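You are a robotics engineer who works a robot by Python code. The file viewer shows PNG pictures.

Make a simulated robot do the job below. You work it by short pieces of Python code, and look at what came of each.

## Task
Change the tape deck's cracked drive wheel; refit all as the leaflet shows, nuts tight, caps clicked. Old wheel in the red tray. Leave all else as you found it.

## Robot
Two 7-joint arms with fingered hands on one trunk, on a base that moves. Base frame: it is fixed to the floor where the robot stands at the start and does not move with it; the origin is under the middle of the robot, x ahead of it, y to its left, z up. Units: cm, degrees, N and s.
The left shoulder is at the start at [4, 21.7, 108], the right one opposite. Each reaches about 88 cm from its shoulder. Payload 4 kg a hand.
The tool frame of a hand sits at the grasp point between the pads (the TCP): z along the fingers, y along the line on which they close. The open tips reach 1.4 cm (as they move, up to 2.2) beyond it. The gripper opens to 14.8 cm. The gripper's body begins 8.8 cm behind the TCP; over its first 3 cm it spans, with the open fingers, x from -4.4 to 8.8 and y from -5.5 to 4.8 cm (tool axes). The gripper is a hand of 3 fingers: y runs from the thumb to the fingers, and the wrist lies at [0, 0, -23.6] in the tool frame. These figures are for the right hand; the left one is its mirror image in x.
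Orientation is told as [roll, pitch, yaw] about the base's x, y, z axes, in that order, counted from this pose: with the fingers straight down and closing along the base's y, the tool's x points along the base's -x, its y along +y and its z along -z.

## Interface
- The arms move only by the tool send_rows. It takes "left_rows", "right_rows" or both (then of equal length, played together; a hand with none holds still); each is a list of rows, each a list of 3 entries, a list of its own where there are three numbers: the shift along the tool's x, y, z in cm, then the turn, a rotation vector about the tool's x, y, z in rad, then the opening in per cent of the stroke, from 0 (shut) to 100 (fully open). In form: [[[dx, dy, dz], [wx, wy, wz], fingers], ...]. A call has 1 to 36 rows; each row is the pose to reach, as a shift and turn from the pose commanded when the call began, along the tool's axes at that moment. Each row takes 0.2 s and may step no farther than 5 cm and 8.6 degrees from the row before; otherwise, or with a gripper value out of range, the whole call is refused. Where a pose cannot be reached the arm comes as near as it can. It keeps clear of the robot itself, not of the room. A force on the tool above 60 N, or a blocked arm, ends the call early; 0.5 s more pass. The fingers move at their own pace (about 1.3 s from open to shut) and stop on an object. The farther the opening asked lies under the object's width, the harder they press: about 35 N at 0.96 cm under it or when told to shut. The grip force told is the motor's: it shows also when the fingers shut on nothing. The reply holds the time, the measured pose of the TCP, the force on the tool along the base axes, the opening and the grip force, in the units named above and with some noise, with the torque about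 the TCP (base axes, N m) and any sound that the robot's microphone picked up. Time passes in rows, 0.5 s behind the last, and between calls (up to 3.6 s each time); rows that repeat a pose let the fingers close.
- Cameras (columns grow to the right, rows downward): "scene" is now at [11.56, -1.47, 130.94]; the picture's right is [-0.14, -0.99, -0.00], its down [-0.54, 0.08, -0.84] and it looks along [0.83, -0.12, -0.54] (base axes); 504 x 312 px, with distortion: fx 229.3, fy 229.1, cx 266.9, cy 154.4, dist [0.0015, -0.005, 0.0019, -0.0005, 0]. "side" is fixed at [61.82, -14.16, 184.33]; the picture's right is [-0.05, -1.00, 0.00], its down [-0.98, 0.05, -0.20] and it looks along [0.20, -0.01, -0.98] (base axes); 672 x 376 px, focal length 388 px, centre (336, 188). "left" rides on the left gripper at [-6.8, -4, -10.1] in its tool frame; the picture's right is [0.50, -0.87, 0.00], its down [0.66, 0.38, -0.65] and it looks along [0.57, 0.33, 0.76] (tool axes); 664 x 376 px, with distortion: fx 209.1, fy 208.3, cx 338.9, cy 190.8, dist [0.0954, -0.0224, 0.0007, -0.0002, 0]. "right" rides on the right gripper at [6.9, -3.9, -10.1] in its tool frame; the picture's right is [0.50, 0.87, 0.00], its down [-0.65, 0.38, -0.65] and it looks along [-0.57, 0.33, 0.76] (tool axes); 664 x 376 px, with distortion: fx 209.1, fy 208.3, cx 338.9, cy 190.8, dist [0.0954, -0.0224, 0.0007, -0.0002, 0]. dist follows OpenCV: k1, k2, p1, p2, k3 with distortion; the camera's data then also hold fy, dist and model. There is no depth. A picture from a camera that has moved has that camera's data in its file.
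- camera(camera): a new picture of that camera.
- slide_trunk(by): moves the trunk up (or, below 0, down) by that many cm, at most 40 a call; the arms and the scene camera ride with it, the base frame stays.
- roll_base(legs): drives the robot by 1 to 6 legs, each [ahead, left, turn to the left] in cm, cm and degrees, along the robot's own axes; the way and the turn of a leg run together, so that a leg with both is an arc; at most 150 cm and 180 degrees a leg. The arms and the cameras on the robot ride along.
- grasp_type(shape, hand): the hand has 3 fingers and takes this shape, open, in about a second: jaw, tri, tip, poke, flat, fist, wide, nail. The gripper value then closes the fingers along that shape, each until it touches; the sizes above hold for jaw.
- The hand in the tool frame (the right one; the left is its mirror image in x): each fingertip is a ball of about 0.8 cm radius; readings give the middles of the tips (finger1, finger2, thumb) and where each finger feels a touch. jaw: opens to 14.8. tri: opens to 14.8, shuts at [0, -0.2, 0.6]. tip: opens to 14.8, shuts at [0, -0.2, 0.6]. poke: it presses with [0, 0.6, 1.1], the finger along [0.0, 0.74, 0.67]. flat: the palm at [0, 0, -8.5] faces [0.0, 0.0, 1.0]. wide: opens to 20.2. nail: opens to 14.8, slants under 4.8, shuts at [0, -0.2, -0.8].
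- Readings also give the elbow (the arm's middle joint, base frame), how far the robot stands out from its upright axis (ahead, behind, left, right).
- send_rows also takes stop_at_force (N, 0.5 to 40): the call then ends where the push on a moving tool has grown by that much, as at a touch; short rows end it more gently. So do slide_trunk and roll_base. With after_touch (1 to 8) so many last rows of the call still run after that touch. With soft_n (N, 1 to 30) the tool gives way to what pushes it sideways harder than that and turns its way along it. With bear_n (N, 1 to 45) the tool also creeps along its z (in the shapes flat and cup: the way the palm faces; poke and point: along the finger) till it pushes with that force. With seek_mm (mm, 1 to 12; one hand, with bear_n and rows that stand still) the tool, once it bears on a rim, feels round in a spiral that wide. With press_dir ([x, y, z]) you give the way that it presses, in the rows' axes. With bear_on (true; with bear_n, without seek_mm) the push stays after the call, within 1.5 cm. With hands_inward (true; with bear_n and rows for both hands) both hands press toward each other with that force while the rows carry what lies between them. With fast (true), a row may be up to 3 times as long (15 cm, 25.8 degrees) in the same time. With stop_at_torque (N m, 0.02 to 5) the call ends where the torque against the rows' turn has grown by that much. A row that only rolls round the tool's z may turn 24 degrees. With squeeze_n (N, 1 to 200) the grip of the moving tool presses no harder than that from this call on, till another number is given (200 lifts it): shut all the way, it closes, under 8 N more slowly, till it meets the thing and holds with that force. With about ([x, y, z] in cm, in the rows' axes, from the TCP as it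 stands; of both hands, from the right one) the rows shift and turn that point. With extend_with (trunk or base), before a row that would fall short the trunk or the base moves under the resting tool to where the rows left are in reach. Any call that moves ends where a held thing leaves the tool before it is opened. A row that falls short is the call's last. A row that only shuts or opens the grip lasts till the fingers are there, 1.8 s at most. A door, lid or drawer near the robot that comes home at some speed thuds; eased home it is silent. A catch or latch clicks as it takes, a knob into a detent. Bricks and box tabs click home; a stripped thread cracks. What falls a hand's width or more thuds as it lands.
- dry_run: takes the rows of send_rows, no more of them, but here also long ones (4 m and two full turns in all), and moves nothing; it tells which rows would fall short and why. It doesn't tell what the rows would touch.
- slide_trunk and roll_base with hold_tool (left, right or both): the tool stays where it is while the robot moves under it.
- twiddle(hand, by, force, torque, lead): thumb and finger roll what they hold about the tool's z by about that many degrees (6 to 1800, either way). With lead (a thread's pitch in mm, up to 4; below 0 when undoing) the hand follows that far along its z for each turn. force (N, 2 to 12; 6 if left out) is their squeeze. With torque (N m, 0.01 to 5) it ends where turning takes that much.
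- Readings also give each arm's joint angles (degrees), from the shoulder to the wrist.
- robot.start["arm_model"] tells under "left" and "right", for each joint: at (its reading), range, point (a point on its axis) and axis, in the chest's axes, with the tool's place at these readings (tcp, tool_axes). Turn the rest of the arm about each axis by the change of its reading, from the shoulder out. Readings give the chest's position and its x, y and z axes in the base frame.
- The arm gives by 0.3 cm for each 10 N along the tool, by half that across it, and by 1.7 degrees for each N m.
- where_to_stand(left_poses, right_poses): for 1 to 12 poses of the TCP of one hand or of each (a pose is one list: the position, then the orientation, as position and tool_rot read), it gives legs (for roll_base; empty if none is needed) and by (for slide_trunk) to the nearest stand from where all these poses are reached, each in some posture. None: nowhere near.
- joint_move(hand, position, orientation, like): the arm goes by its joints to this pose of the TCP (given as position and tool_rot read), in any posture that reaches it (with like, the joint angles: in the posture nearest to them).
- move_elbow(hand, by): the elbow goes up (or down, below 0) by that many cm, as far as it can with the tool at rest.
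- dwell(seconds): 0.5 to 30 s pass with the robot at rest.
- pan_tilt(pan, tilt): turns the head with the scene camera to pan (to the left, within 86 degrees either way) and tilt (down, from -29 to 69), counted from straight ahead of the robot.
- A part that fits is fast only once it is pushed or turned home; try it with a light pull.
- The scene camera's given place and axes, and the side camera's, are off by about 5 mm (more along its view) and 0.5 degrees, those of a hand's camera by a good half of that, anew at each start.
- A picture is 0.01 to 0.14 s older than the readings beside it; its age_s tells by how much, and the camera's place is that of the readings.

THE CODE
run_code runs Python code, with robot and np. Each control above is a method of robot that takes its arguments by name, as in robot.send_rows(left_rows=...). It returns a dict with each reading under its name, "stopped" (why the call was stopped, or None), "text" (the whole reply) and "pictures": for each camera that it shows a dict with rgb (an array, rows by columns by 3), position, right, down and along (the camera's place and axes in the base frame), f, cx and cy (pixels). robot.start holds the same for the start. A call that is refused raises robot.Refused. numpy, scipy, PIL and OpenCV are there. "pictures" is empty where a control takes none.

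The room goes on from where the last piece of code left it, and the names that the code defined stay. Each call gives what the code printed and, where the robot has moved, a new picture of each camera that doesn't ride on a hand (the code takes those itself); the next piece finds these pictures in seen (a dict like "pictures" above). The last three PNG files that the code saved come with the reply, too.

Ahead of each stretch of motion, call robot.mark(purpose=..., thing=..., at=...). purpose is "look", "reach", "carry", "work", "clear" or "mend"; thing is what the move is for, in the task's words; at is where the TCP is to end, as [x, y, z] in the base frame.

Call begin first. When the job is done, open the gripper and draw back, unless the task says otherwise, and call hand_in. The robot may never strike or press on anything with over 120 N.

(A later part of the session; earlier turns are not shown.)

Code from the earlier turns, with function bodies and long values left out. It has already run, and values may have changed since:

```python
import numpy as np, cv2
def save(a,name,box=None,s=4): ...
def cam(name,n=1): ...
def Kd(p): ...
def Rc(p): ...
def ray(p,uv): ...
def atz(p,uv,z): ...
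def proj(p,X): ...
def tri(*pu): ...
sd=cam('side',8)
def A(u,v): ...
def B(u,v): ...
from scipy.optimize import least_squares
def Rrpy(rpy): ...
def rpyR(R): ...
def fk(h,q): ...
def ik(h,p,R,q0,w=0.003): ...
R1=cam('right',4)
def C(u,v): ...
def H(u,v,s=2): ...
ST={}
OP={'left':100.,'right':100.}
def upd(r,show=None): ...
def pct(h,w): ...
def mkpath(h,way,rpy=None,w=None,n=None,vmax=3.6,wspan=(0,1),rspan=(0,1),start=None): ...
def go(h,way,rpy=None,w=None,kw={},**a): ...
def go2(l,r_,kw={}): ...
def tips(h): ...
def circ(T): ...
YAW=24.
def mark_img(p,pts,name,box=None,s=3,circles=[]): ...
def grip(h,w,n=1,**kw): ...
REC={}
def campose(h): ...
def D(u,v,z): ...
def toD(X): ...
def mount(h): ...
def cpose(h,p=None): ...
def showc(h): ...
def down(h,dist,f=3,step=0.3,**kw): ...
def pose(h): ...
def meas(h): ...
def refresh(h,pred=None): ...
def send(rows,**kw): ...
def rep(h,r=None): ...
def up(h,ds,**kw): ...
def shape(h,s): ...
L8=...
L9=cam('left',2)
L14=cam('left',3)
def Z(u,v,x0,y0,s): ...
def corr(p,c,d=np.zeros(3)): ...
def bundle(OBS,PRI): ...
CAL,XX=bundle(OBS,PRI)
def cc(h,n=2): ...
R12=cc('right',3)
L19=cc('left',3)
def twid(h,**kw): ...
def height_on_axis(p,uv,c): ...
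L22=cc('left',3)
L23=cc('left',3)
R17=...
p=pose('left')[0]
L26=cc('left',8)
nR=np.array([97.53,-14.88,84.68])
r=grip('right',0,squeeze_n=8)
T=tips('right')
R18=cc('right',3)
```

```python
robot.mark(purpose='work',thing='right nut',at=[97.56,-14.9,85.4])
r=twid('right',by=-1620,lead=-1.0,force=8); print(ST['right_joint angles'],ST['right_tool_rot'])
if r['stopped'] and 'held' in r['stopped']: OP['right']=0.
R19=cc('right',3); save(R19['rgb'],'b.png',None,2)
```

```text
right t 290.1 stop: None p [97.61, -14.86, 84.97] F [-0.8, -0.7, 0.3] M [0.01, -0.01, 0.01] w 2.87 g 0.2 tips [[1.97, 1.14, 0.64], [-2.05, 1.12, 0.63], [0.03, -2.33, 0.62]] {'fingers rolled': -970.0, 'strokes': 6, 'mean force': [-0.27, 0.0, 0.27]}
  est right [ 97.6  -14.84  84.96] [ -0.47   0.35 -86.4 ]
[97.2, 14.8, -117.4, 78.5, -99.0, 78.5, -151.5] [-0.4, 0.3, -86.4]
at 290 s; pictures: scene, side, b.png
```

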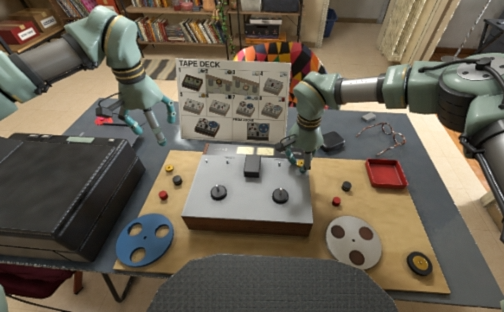

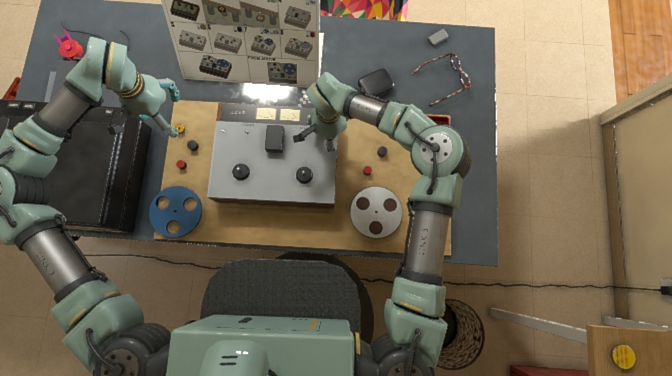

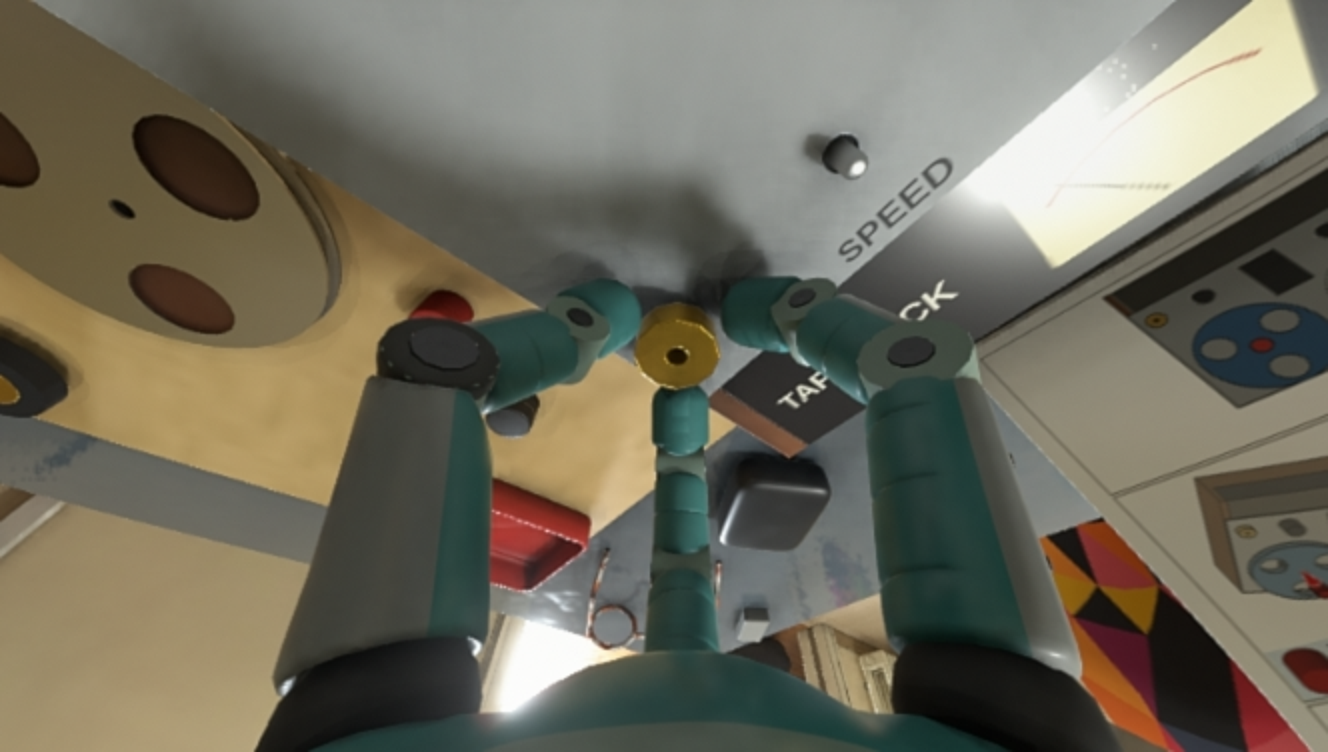

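```python
r=twid('right',by=-720,lead=-1.0,force=8); print(ST['right_joint angles'],ST['right_tool_rot'])
if r['stopped'] and 'held' in r['stopped']: OP['right']=0.
R19=cc('right',3); save(R19['rgb'],'b.png',None,2)
```

```text
right t 307.8 stop: it has come off its thread and is still held p [97.4, -14.9, 85.5] F [0.3, 0.3, -0.1] M [0.01, -0.02, 0.0] w 2.22 g 7.7 tips [[1.74, 1.0, 0.61], [-1.58, 0.97, 0.68], [-0.08, -1.76, 0.46]] {'fingers rolled': -180.0, 'strokes': 2, 'touch': [[1.13, 0.72, 0.64], [-1.18, 0.58, 0.57], [-0.1, -1.21, 0.51]]}
  est right [ 97.38 -14.96  85.53] [ -0.62   0.34 -86.6 ]
[98.0, 15.0, -117.7, 79.3, -98.4, 78.6, -151.2] [-0.6, 0.3, -86.6]
at 308 s; pictures: scene, side, b.png
```

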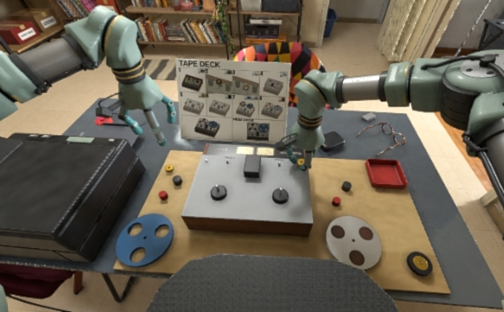

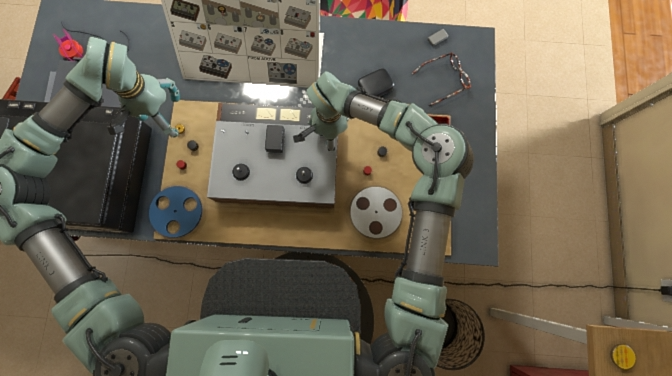

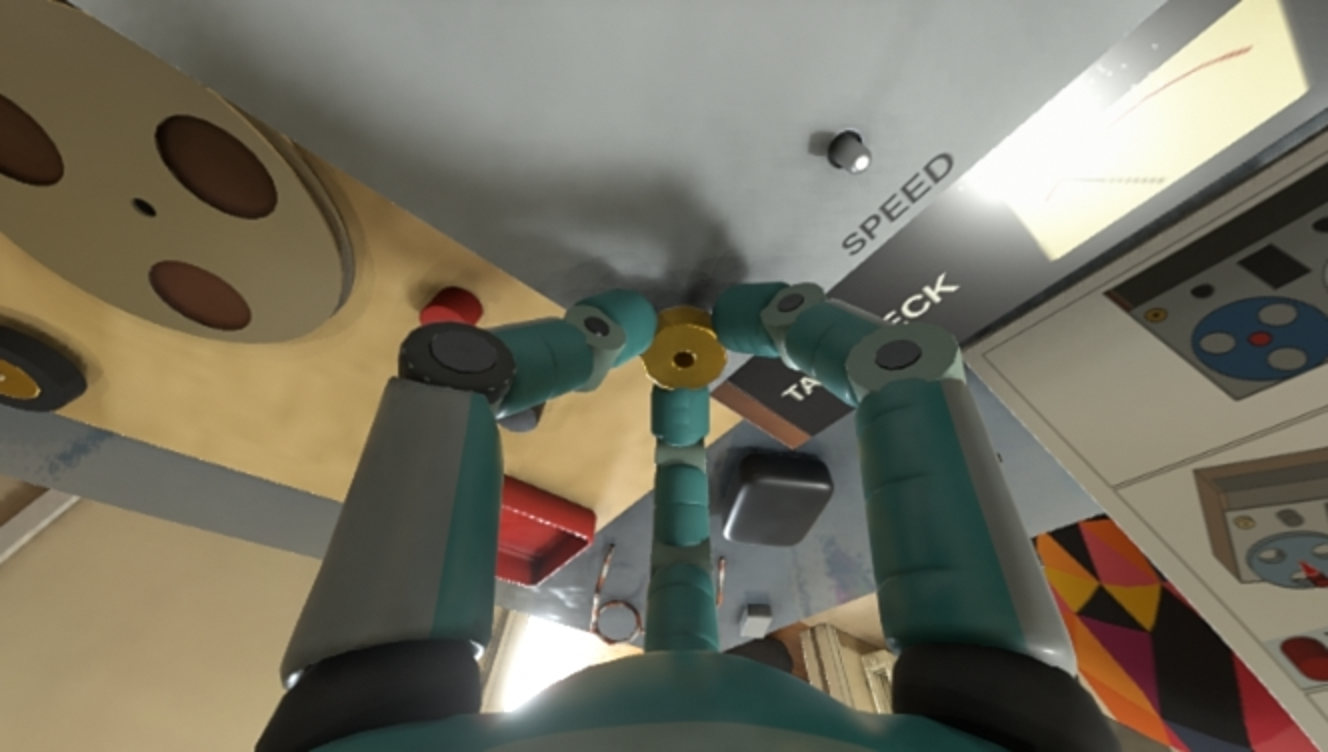

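```python
REC['nutR']['off']=pose('right')[0]
L14c=corr(L14,CAL['left']); L8c=corr(L8,CAL['left']); L9c=corr(L9,CAL['left'])
for n,a in [('far-left',[(L19,H(1096,273)),(L14c,H(851,266)),(R12,H(760,473))]),('far-right',[(L19,H(1247,272)),(L14c,H(982,264)),(R12,H(717,418))]),('near-right',[(L19,H(1090,426)),(L8c,H(1067,79)),(L9c,H(1277,66))])]:
    X,e=tri(*a); print(n,X,e,toD(X))
for uv in [(1043,241),(1183,239)]: print(toD(atz(L19,H(*uv),83.05)))
for uv in [(616,202),(646,528)]: print(toD(atz(L19,H(*uv),83.05)))
```

```text
far-left [100.69   1.5   85.48] [0.07, 0.09, 0.16] [12.78  2.07]
far-right [100.24  -2.81  85.33] [0.03, 0.03, 0.06] [12.75 -2.26]
near-right [93.37 -2.24 85.28] [0.17, 0.07, 0.14] [ 5.85 -2.35]
[12.83  2.08]
[12.78 -2.3 ]
[14.41 16.71]
[-6.76 16.87]
at 308 s; pictures: none, as the robot has not moved
```

```python
robot.mark(purpose='carry',thing='right nut',at=list(D(14,-24.5,75.7)))
r=up('right',(0.3,0.8,1.5,2.3,3.0),stop_at_force=6,squeeze_n=10)
R20=cc('right',3); save(R20['rgb'],'a.png',(200,20,480,260),4)
YP=-155.5
if r['stopped'] is None and ST.get('right_touch'):
    r=go2(dict(way=[D(9.4,6,94),D(9.2,-0.08,88.5)],rpy=[0,0,YP],w=9.0),dict(way=[D(12.6,-20,89),D(14,-24.2,86),D(14,-24.5,76.6)],rpy=[0,0,144],rspan=(0,0.75)))
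    r=down('right',1.6,f=2.5,step=0.2)
    REC['nutR']['store']=pose('right')[0]
    R21=cc('right'); save(R21['rgb'],'b.png',None,2)
    L27=cc('left',3); mark_img(L27,[D(u,v,85.35) for u in (5.85,12.8) for v in (-2.25,2.1)]+list(tips('left')),'c.png',None,2)
```

```text
right t 309.6 stop: None p [97.35, -15.15, 88.49] F [0.6, 0.8, -0.1] M [0.03, 0.0, 0.0] w 2.11 g 9.6 tips [[1.66, 0.84, 0.63], [-1.58, 0.97, 0.68], [-0.08, -1.76, 0.46]] {'touch': [[1.12, 0.78, 0.66], [-1.21, 0.58, 0.58], [-0.12, -1.2, 0.45]]}
  est right [ 97.37 -15.06  88.51] [ -0.63   0.37 -86.61]
left t 317.0 stop: None p [97.0, -0.31, 88.49] F [-0.5, -0.7, 0.1] M [0.0, 0.0, 0.02] w 8.87 g 0.1 tips [[-4.53, 2.61, 0.61], [4.55, 2.58, 0.54], [-0.06, -5.31, 0.57]] 
right t 317.0 stop: None p [99.45, -24.77, 76.52] F [-0.4, -0.4, -0.3] M [0.0, 0.01, 0.01] w 2.01 g 7.3 tips [[1.62, 0.89, 0.63], [-1.61, 0.79, 0.63], [0.01, -1.8, 0.61]] {'touch': [[1.18, 0.74, 0.57], [-1.18, 0.67, 0.61], [-0.05, -1.3, 0.57]]}
  est left [96.91 -0.24 88.49] [   0.1    -0.05 -155.4 ]
  est right [ 99.4  -24.9   76.55] [ -0.21  -0.18 144.38]
right t 318.6 stop: stopped in row 6 (right hand): the force on the tool changed by as much as was asked; the commanded pose now lies on the row's line, as far along as the tool got p [99.57, -24.9, 75.92] F [0.2, 0.3, 1.0] M [0.0, 0.03, -0.02] w 2.08 g 7.1 tips [[1.62, 0.89, 0.63], [-1.56, 0.88, 0.61], [0.01, -1.8, 0.61]] {'stopped in row 6 (right hand)': "the force on the tool changed by as much as was asked; the commanded pose now lies on the row's line, as far along as the tool got", 'touch': [[1.1, 0.84, 0.62], [-1.23, 0.6, 0.56], [-0.1, -1.24, 0.66]]}
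  est right [ 99.5  -24.91  75.9 ] [ -0.23  -0.2  144.37]
at 319 s; pictures: scene, side, a.png, b.png, c.png
```

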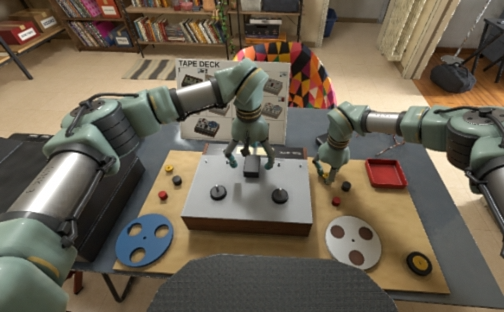

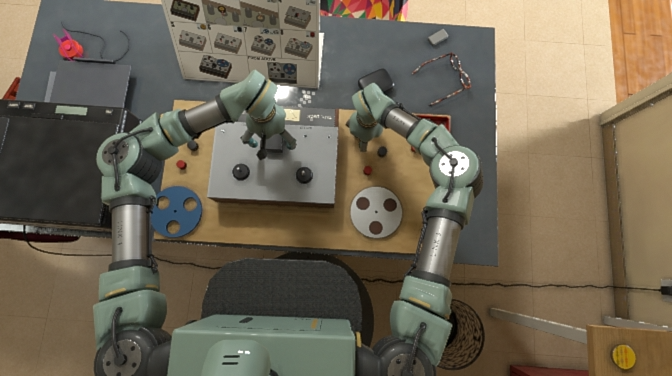

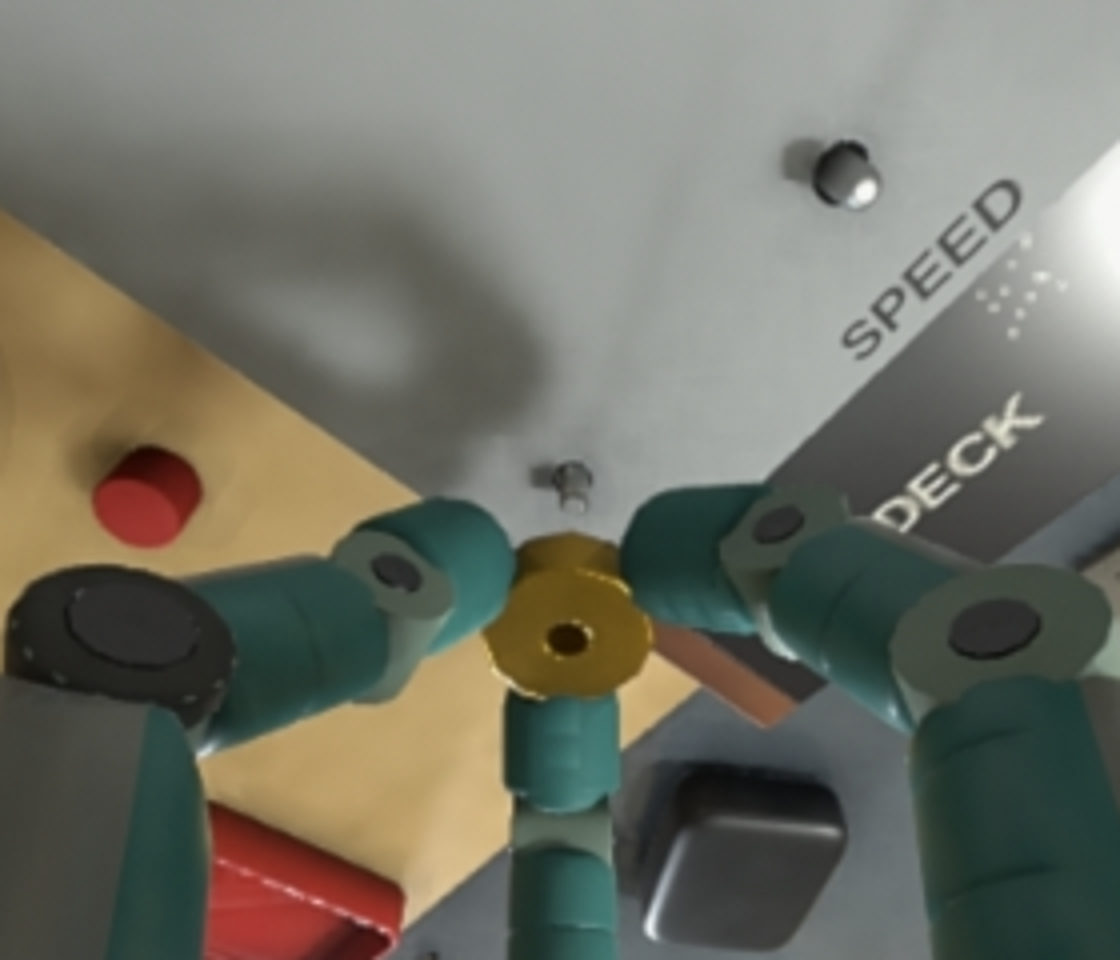

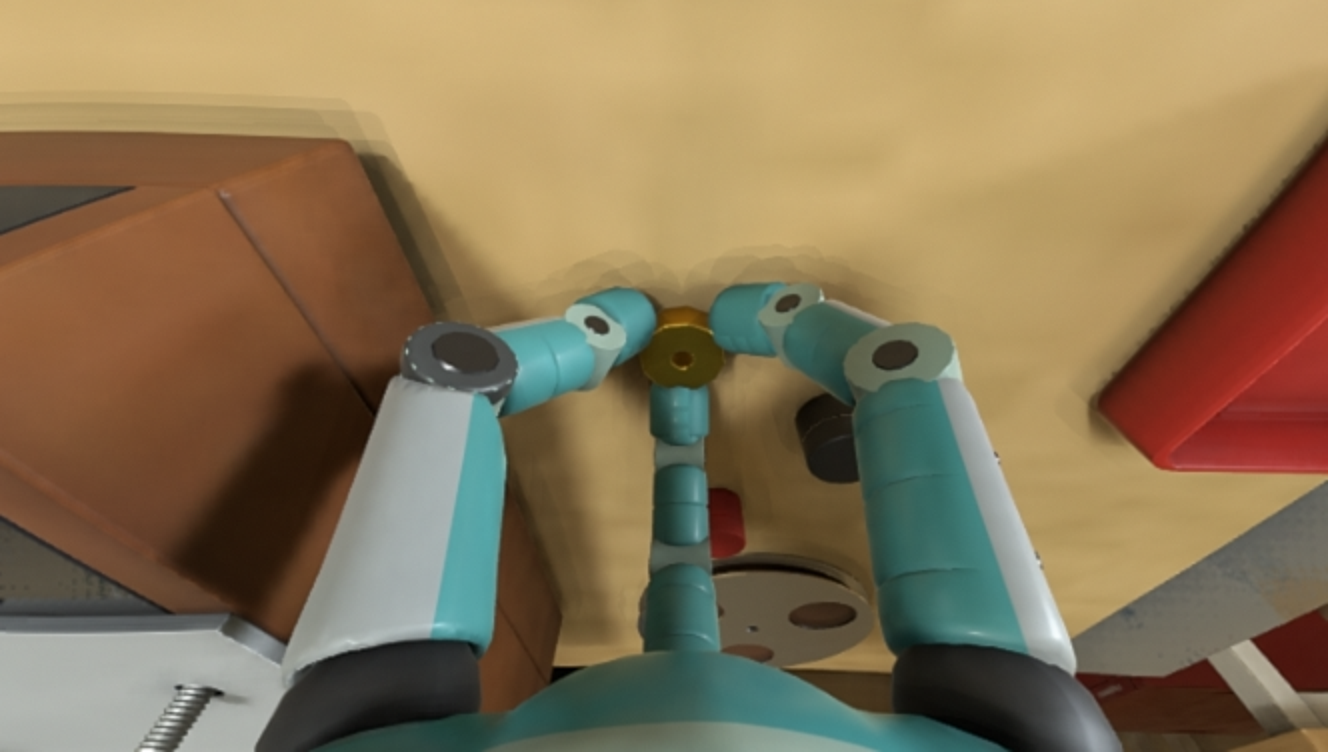

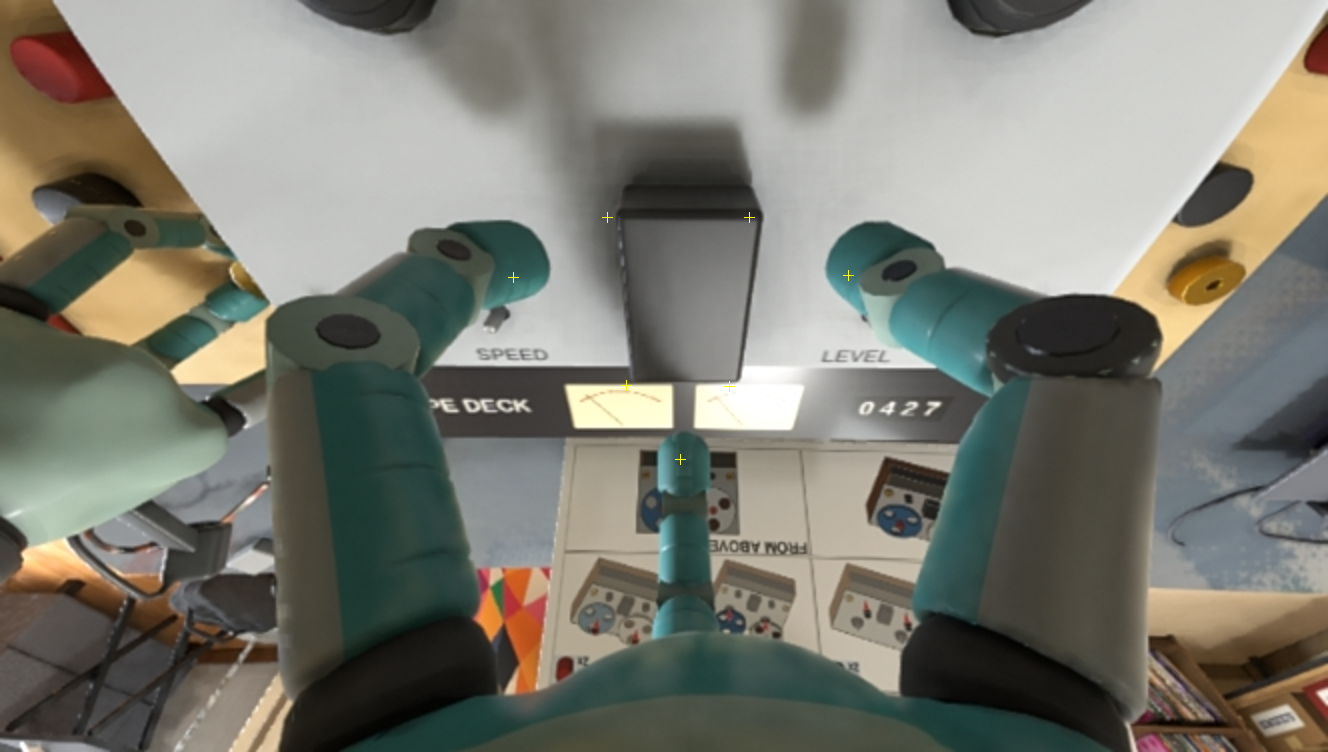

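```python
robot.mark(purpose='clear',thing='right nut',at=list(D(10,-28,92)))
p,R=pose('right')
r=send({'right':[[list(R.T@np.array([0,0,0.1])),[0,0,0],pct('right',4.0)]]*4})
R22=cc('right')
p=pose('right')[0]
r=go('right',[p+[0,0,6],D(8,-29,92)],[0,0,144])
pb=D(9.2,0.07,84.78)
robot.mark(purpose='reach',thing='top plate',at=list(pb))
r=go('left',[pb],[0,0,YP],w=8.6,kw=dict(stop_at_force=3))
L28=cc('left',3)
if r['stopped'] is None:
    r=grip('left',0,n=3,squeeze_n=30)
    T=tips('left'); print([np.r_[toD(t),t[2]] for t in T])
    REC['plate']=dict(p=pose('left')[0],R=pose('left')[1],tips=ST['left_fingertips'])
    L29=cc('left',4); save(L29['rgb'],'a.png',None,2)
```

```text
right t 319.8 stop: None p [99.42, -24.93, 75.76] F [-0.3, 0.4, 0.0] M [0.01, -0.04, -0.03] w 3.95 g 0.0 tips [[2.39, 1.33, 0.63], [-2.42, 1.42, 0.6], [-0.05, -2.86, 0.56]] {'mean force': [0.48, -0.43, 0.02]}
  est right [ 99.49 -24.91  75.88] [ -0.27  -0.15 144.41]
right t 322.0 stop: None p [92.9, -29.11, 91.72] F [-0.4, -0.3, 1.0] M [-0.03, -0.01, 0.0] w 4.01 g 0.1 tips [[2.32, 1.47, 0.63], [-2.61, 1.4, 0.57], [-0.05, -2.86, 0.56]] 
  est right [ 92.93 -29.    91.86] [  0.08   0.17 143.91]
left t 323.9 stop: None p [96.87, -0.25, 84.88] F [0.5, -0.5, 0.2] M [0.0, -0.03, 0.02] w 8.65 g 0.2 tips [[-4.53, 2.61, 0.61], [4.34, 2.64, 0.42], [-0.06, -5.14, 0.63]] 
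  est left [96.88 -0.19 84.85] [   0.09   -0.06 -155.45]
left t 326.2 stop: None p [96.98, -0.16, 84.75] F [3.2, 1.1, -0.4] M [0.02, -0.01, -0.04] w 5.43 g 29.9 tips [[-2.58, 1.77, 0.51], [3.38, 2.13, 0.49], [-0.04, -3.16, 0.49]] {'mean force': [0.61, 0.25, 0.03], 'touch': [[-2.41, 1.38, 0.51], [2.96, 1.81, 0.46], [-0.17, -2.69, 0.57]]}
  est left [96.88 -0.14 84.8 ] [   0.07    0.02 -155.53]
[array([ 7.79, -2.75, 84.29]), array([13.13, -0.08, 84.31]), array([ 7.53,  2.79, 84.3 ])]
at 326 s; pictures: scene, side, a.png
```

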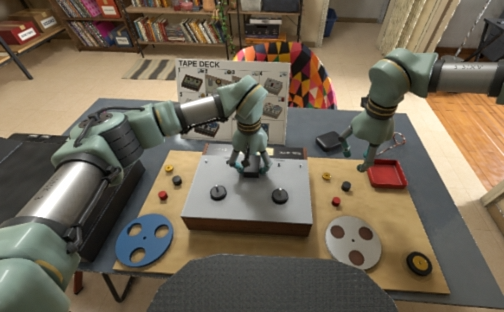

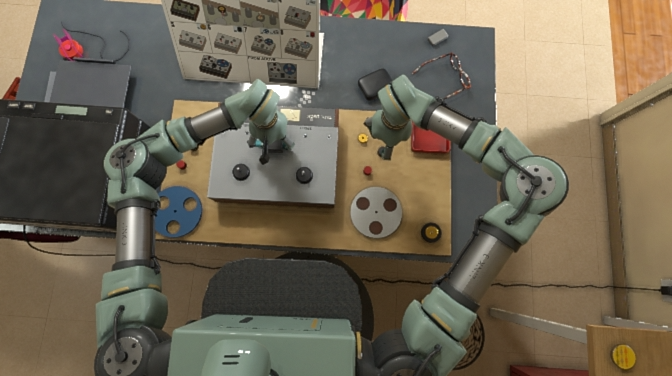

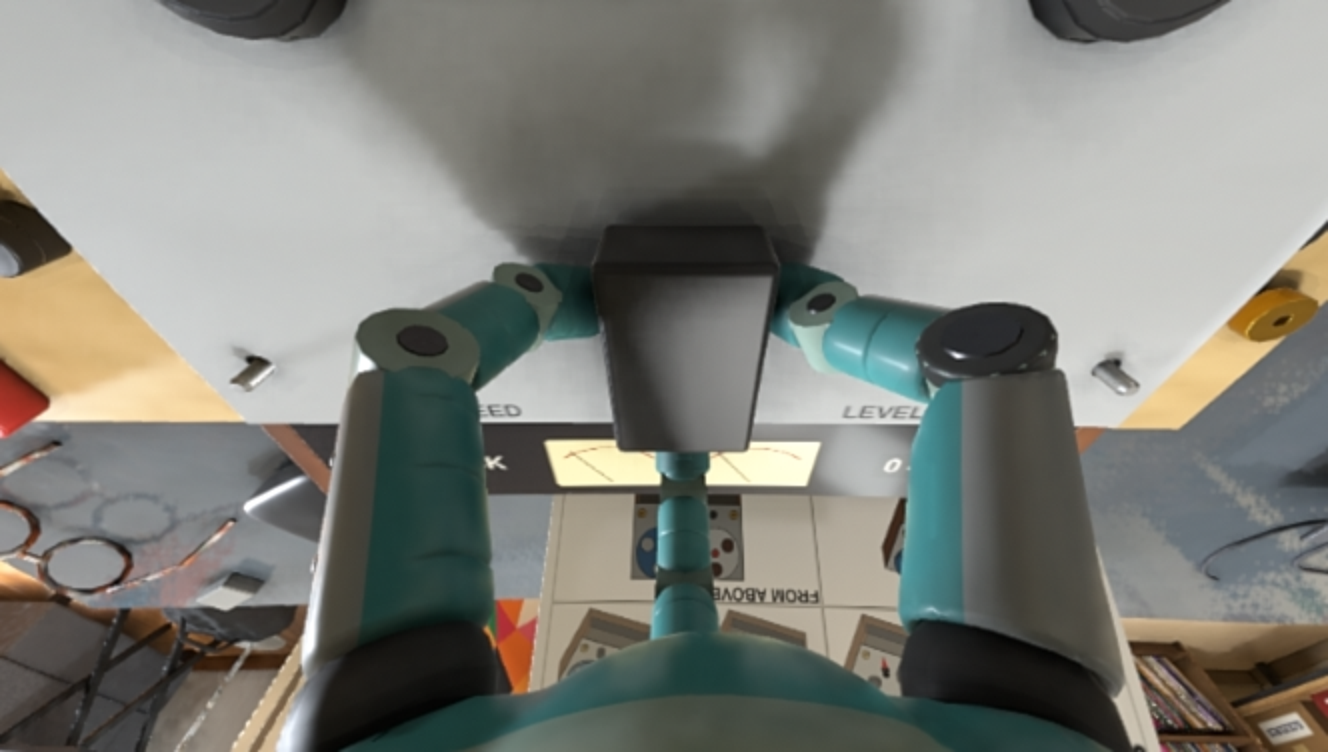

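```python
sc3=cam('scene',4); sd3=cam('side',4)
robot.mark(purpose='carry',thing='top plate',at=list(D(9,33,99)))
r=up('left',(0.1,0.25,0.45,0.7,1.0,1.3,1.6,2.0,2.4,2.8,3.0,3.0,3.0),stop_at_force=14)
L30=cc('left',4); save(L30['rgb'],'a.png',None,2)
sc4=cam('scene',4); save(sc4['rgb'],'b.png',(170,130,330,240),7)
```

```text
left t 329.1 stop: None p [96.88, -0.19, 87.85] F [-0.7, -0.8, -5.7] M [-0.04, -0.23, 0.0] w 5.37 g 30.1 tips [[-2.81, 1.61, 0.53], [3.14, 1.89, 0.54], [0.03, -3.18, 0.56]] {'mean force': [-0.3, 0.33, -5.76], 'touch': [[-2.6, 1.16, 0.55], [2.81, 1.73, 0.51], [-0.13, -2.88, 0.54]]}
  est left [96.82 -0.15 87.79] [   0.17    0.24 -155.53]
at 329 s; pictures: scene, side, a.png, b.png
```

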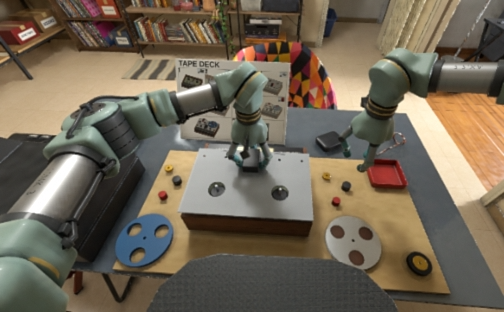

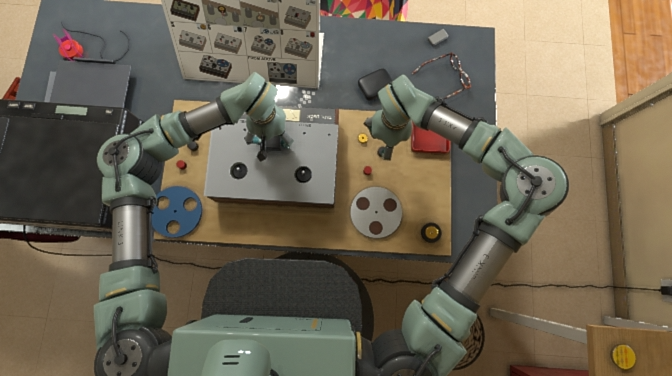

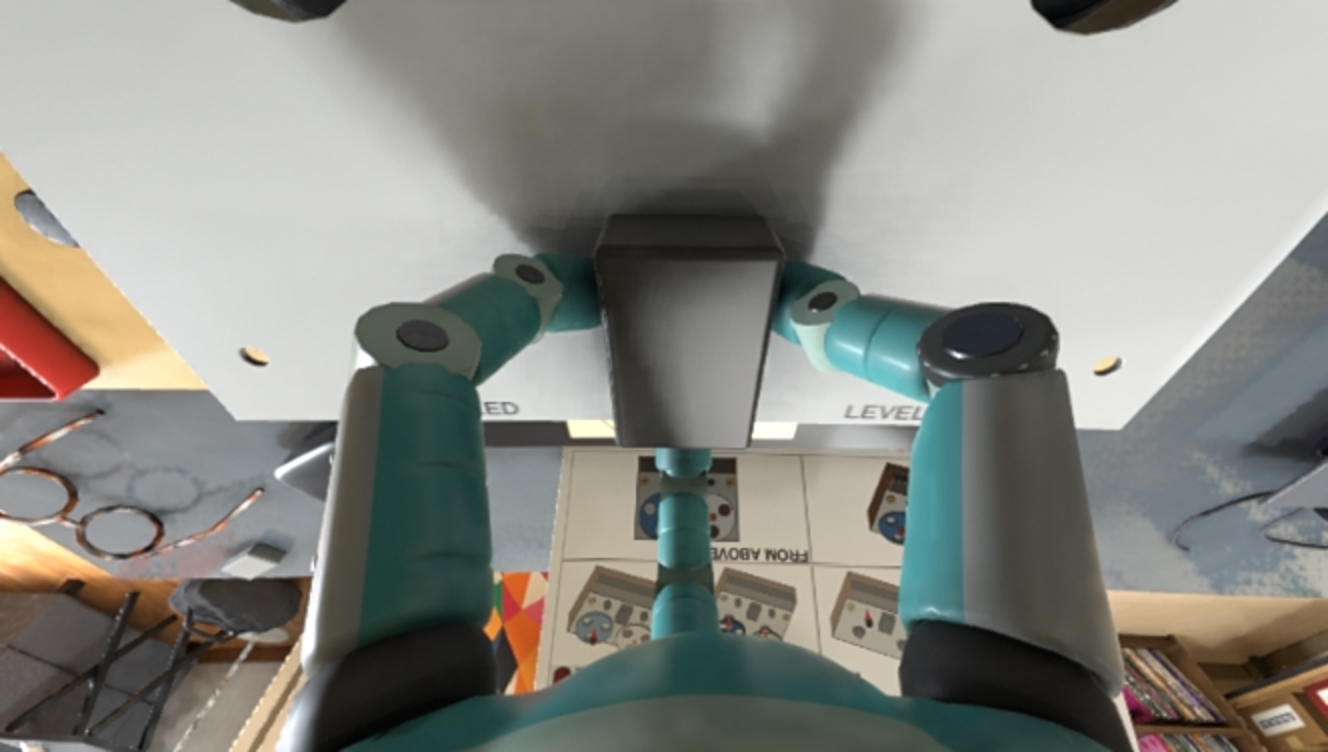

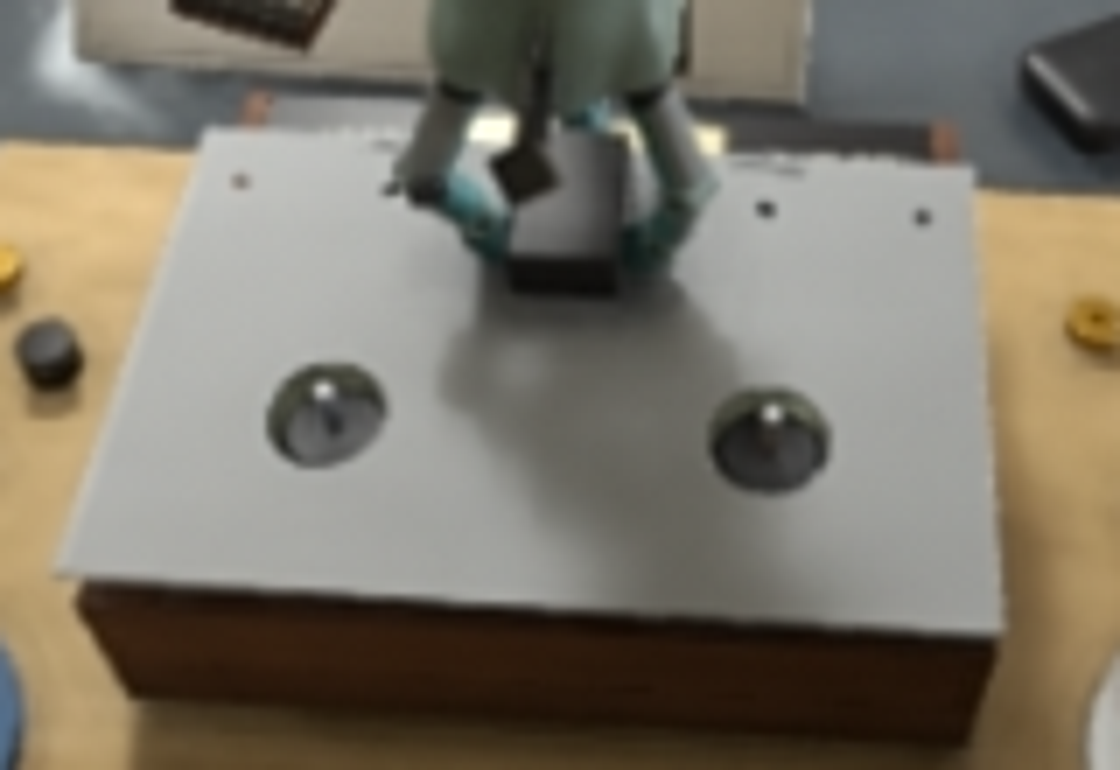

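```python
p=pose('left')[0]
r=up('left',(0.4,1.0,1.7,2.4,3.2,3.8),stop_at_force=6)
if r['stopped'] is None:
    r=go('left',[D(9.2,3,94),D(9.2,15,96),D(9.2,30,96)],[0,0,YP],vmax=2.8)
L31=cc('left',4); save(L31['rgb'],'a.png',None,2)
sc5=cam('scene',6); save(sc5['rgb'],'b.png',(170,130,330,240),7)
sd5=cam('side',6); save(sd5['rgb'],'c.png',(200,90,360,220),7)
```

```text
left t 331.2 stop: None p [96.89, -0.26, 91.69] F [0.2, 0.2, -5.5] M [-0.03, -0.22, -0.01] w 5.33 g 29.9 tips [[-2.81, 1.61, 0.53], [3.36, 1.9, 0.52], [0.03, -3.18, 0.56]] {'touch': [[-2.61, 1.18, 0.51], [2.94, 1.68, 0.59], [-0.14, -2.79, 0.51]]}
  est left [96.83 -0.18 91.59] [   0.22    0.2  -155.56]
left t 335.6 stop: None p [100.03, 29.45, 96.07] F [0.3, -0.6, -5.5] M [0.0, -0.19, 0.01] w 5.4 g 29.8 tips [[-2.85, 1.48, 0.53], [3.37, 1.84, 0.5], [0.03, -3.18, 0.56]] {'touch': [[-2.69, 1.12, 0.51], [2.91, 1.59, 0.49], [-0.19, -2.88, 0.53]]}
  est left [99.87 29.57 96.09] [  -0.23   -0.06 -155.51]
at 336 s; pictures: scene, side, a.png, b.png, c.png
```

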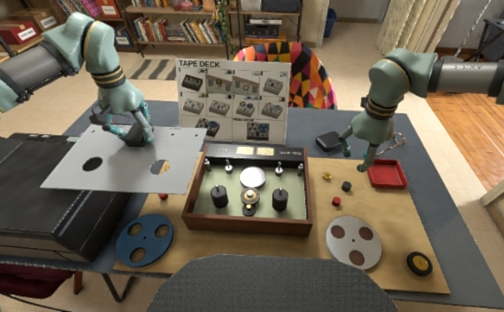

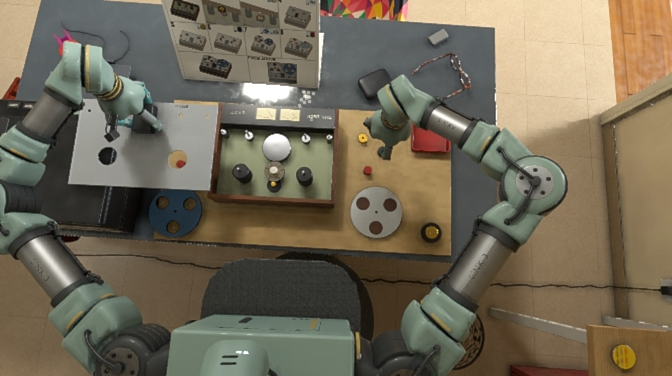

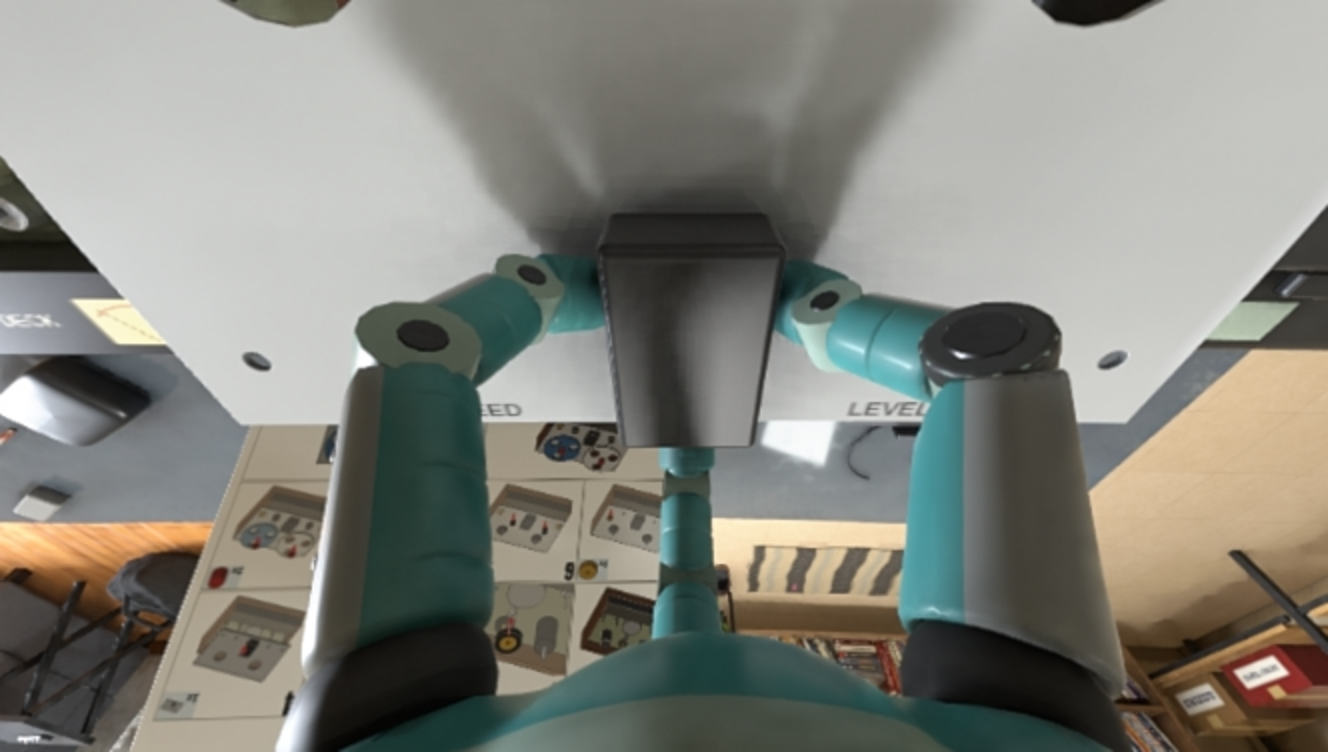

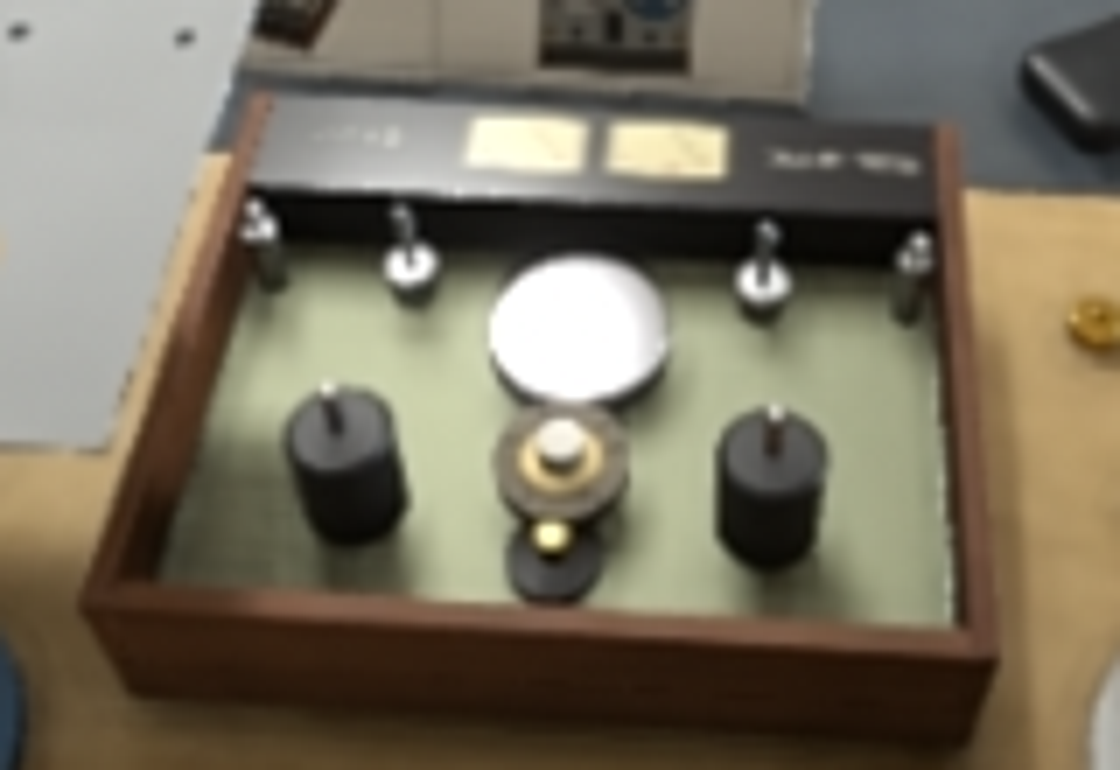

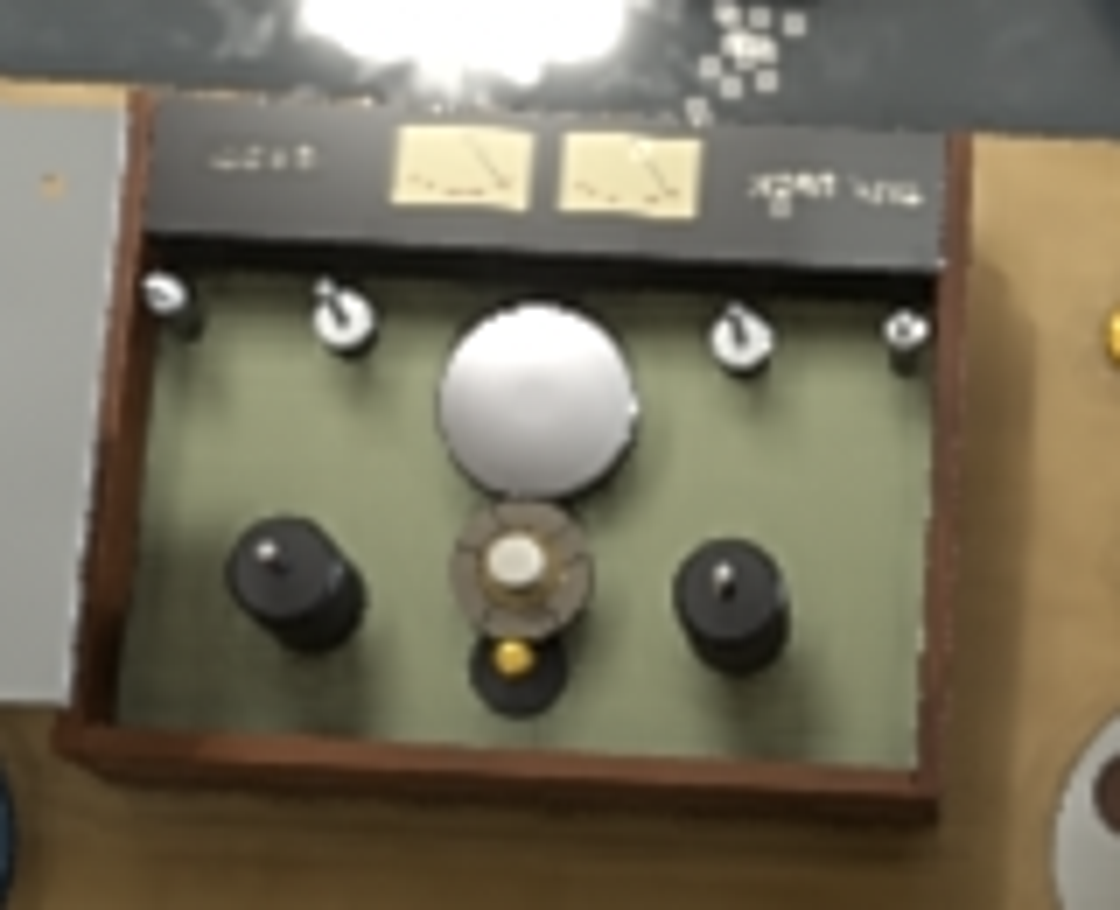

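```python
def Sc(u,v): return Z(u,v,170,130,7)
def Sd(u,v): return Z(u,v,200,90,7)
known=[([88.57,9.07,86.5],(328,389),(266,550)),([87.0,-7.8,86.5],(776,412),(723,573)),([99.68,7.5,84.3],(400,209),(322,289)),([98.2,-8.37,84.3],(768,231),(735,312)),([100.3,14.15,84.1],(255,207),(155,288)),([97.56,-14.9,84.1],(921,241),(905,325)),(list(D(-7.1,16.8,82.7)),(79,601),(55,748)),(list(D(-7.1,-16.8,82.7)),(998,661),(938,800))]
def fitcam(p,pairs):
    f=lambda c: np.r_[np.concatenate([(proj(corr(p,c),X)-uv)/0.4 for X,uv in pairs]),c[:3]/0.6,c[3:]/0.5]
    s=least_squares(f,np.zeros(6),loss='soft_l1'); print(s.x,s.fun[:-6]*0.4); return s.x
CAL['scene']=fitcam(sc5,[(k[0],Sc(*k[1])) for k in known]); CAL['side']=fitcam(sd5,[(k[0],Sd(*k[2])) for k in known])
s5=corr(sc5,CAL['scene']); d5=corr(sd5,CAL['side'])
for n,a,b in [('white top',(562,438),(515,559)),('wheel top',(563,462),(521,569)),('pulley top',(551,534),(513,656)),('fly top',(579,327),(537,398)),('platterL',(341,431),(283,569)),('platterR',(773,452),(728,590))]:
    X,e=tri((s5,Sc(*a)),(d5,Sd(*b))); print(n,X,e,toD(X))
print('wheel r',np.linalg.norm(atz(d5,Sd(451,569),80.5)-atz(d5,Sd(592,569),80.5))/2,'cap r',np.linalg.norm(atz(d5,Sd(488,559),82)-atz(d5,Sd(542,559),82))/2)
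print('new wheel',tri((corr(R1,CAL['right']),H(810,219)),(corr(sd,CAL['side']),B(1127,930))))
for uv in [(1046,605),(1200,608),(1203,465),(1050,461)]: print(atz(corr(sd,CAL['side']),B(*uv),77.2),toD(atz(corr(sd,CAL['side']),B(*uv),77.2)))
```

```text
[ 0.05  0.21 -0.27  0.03 -0.06 -0.33] [ 0.01  0.64  0.05  0.86  0.42  0.23  0.15 -0.29 -0.38 -0.13  0.02 -0.1  -0.14 -0.16 -0.07 -0.42]
[ 0.43  0.05 -0.08  0.21  0.38 -0.31] [ 0.27  0.66  0.08  0.69  0.42  0.2   0.06 -0.11 -0.07 -0.64 -0.07 -0.38 -0.35  0.13 -0.24 -0.44]
white top [89.18  0.51 82.21] [0.04, 0.04] [ 1.42 -0.01]
wheel top [89.28  0.57 80.29] [0.04, 0.04] [1.51 0.06]
pulley top [85.68  0.89 80.74] [0.01, 0.01] [-2.1   0.03]
fly top [96.45 -0.03 79.93] [0.02, 0.02] [8.71 0.15]
platterL [88.74  9.09 83.73] [0.07, 0.07] [0.16 8.48]
platterR [87.18 -7.79 83.93] [0.01, 0.01] [ 0.22 -8.47]
wheel r 2.773098485054389 cap r 1.0474874773902967
new wheel (array([ 70.79, -42.38,  76.09]), [0.21, 0.21])
[ 94.46 -38.47  77.2 ] [ 10.41 -38.3 ]
[ 93.79 -49.56  77.2 ] [ 10.81 -49.41]
[104.72 -50.91  77.2 ] [ 21.82 -49.71]
[105.48 -39.67  77.2 ] [ 21.49 -38.45]
at 336 s; pictures: none, as the robot has not moved
```

```python
def in_tool(h,uv):
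    t,Rm=mount(h); p=dict(R12); p['position']=t; p['right'],p['down'],p['along']=Rm.T
    return ray(corr(p,CAL[h]),uv)
def on_thumb(uv,off=0.95):
    o,v=in_tool('right',H(*uv)); X=o+v*(off-o[0])/v[0]; return np.array([-X[1],X[2]]).round(2)
for n,rad,a,b,c,d in [('R14',1.87,(594,325),(460,350),(565,318),(397,350)),('R12',2.98,(555,307),(410,340),(522,300),(337,345)),('R8',7.95,(366,226),(322,338),(310,215),(236,345)),('R7',8.83,(302,209),(305,340),(238,195),(208,350))]:
    print(n,rad,'distal joint',on_thumb(a),'mid joint',on_thumb(b,1.1),'outer',on_thumb(c),on_thumb(d,1.1))
print('L26 4.79', [ (lambda o,v:(lambda X:np.array([-X[1],X[2]]))(o+v*(-off-o[0])/v[0]))(*in_tool('left',(663-(u-.5)/2,375-(w-.5)/2))) for u,w,off in [(448,472,.95),(275,417,1.1),(408,485,.95),(192,415,1.1)]])
```

```text
R14 1.87 distal joint [ 2.99 -1.33] mid joint [ 5.07 -3.93] outer [ 3.66 -1.56] [ 5.79 -4.43]
R12 2.98 distal joint [ 3.94 -1.32] mid joint [ 5.74 -4.13] outer [ 4.62 -1.61] [ 6.4  -4.73]
R8 7.95 distal joint [ 7.59 -1.49] mid joint [ 6.59 -4.7 ] outer [ 8.23 -1.9 ] [ 7.17 -5.28]
R7 8.83 distal joint [ 8.38 -1.83] mid joint [ 6.71 -4.83] outer [ 9.03 -2.2 ] [ 7.3  -5.47]
L26 4.79 [array([ 5.44, -1.53]), array([ 6.73, -4.76]), array([ 6.16, -1.69]), array([ 7.33, -5.25])]
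at 336 s; pictures: none, as the robot has not moved
```

```python
YW=121.5
robot.mark(purpose='reach',thing='white cap on the drive wheel',at=list(D(1.45,0,82.2)))
r=go('right',[D(4,-12,91.5),D(1.6,-1,89.5),D(1.45,0,86)],[0,0,YW],w=4.0)
R23=cc('right',4); mark_img(R23,[D(1.45,0,82.2)],'a.png',None,2)
save(R23['rgb'],'b.png',(240,40,440,240),5)
L32=cc('left',3); save(L32['rgb'],'c.png',None,2); rep('left')
```

```text
right t 339.7 stop: None p [89.23, 0.54, 85.95] F [0.0, -1.0, 0.5] M [0.0, 0.0, -0.02] w 4.01 g 0.2 tips [[2.32, 1.47, 0.63], [-2.61, 1.4, 0.57], [-0.05, -2.86, 0.56]] 
  est right [89.23  0.59 85.99] [  0.08  -0.05 121.16]
left t 339.7 stop: None p [100.06, 29.5, 96.05] F [-0.7, 0.3, -5.2] M [-0.03, -0.2, 0.01] w 5.36 g 30.0 tips [[-2.85, 1.48, 0.53], [3.37, 1.84, 0.5], [0.03, -3.18, 0.56]] {'heard': 'pop', 'stopped in row 3 (left hand)': "the force on the tool changed by as much as was asked; the commanded pose now lies on the row's line, as far along as the tool got", 'stopped in row 9 (right hand)': "the force on the tool changed by as much as was asked; the commanded pose now lies on the row's line, as far along as the tool got", 'stopped in row 9 (left hand)': "the force on the tool changed by as much as was asked; the commanded pose now lies on the row's line, as far along as the tool got", 'stopped in row 6 (right hand)': "the force on the tool changed by as much as was asked; the commanded pose now lies on the row's line, as far along as the tool got", 'stopped in row 7 (right hand)': "the force on the tool changed by as much as was asked; the commanded pose now lies on the row's line, as far along as the tool got", 'fingers rolled': -180.0, 'strokes': 2, 'stopped in row 8 (left hand)': "the force on the tool changed by as much as was asked; the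 commanded pose now lies on the row's line, as far along as the tool got", 'mean force': [-0.3, 0.33, -5.76], 'touch': [[-2.59, 1.09, 0.55], [2.92, 1.6, 0.6], [-0.17, -2.81, 0.52]]}
at 340 s; pictures: scene, side, a.png, b.png, c.png
```

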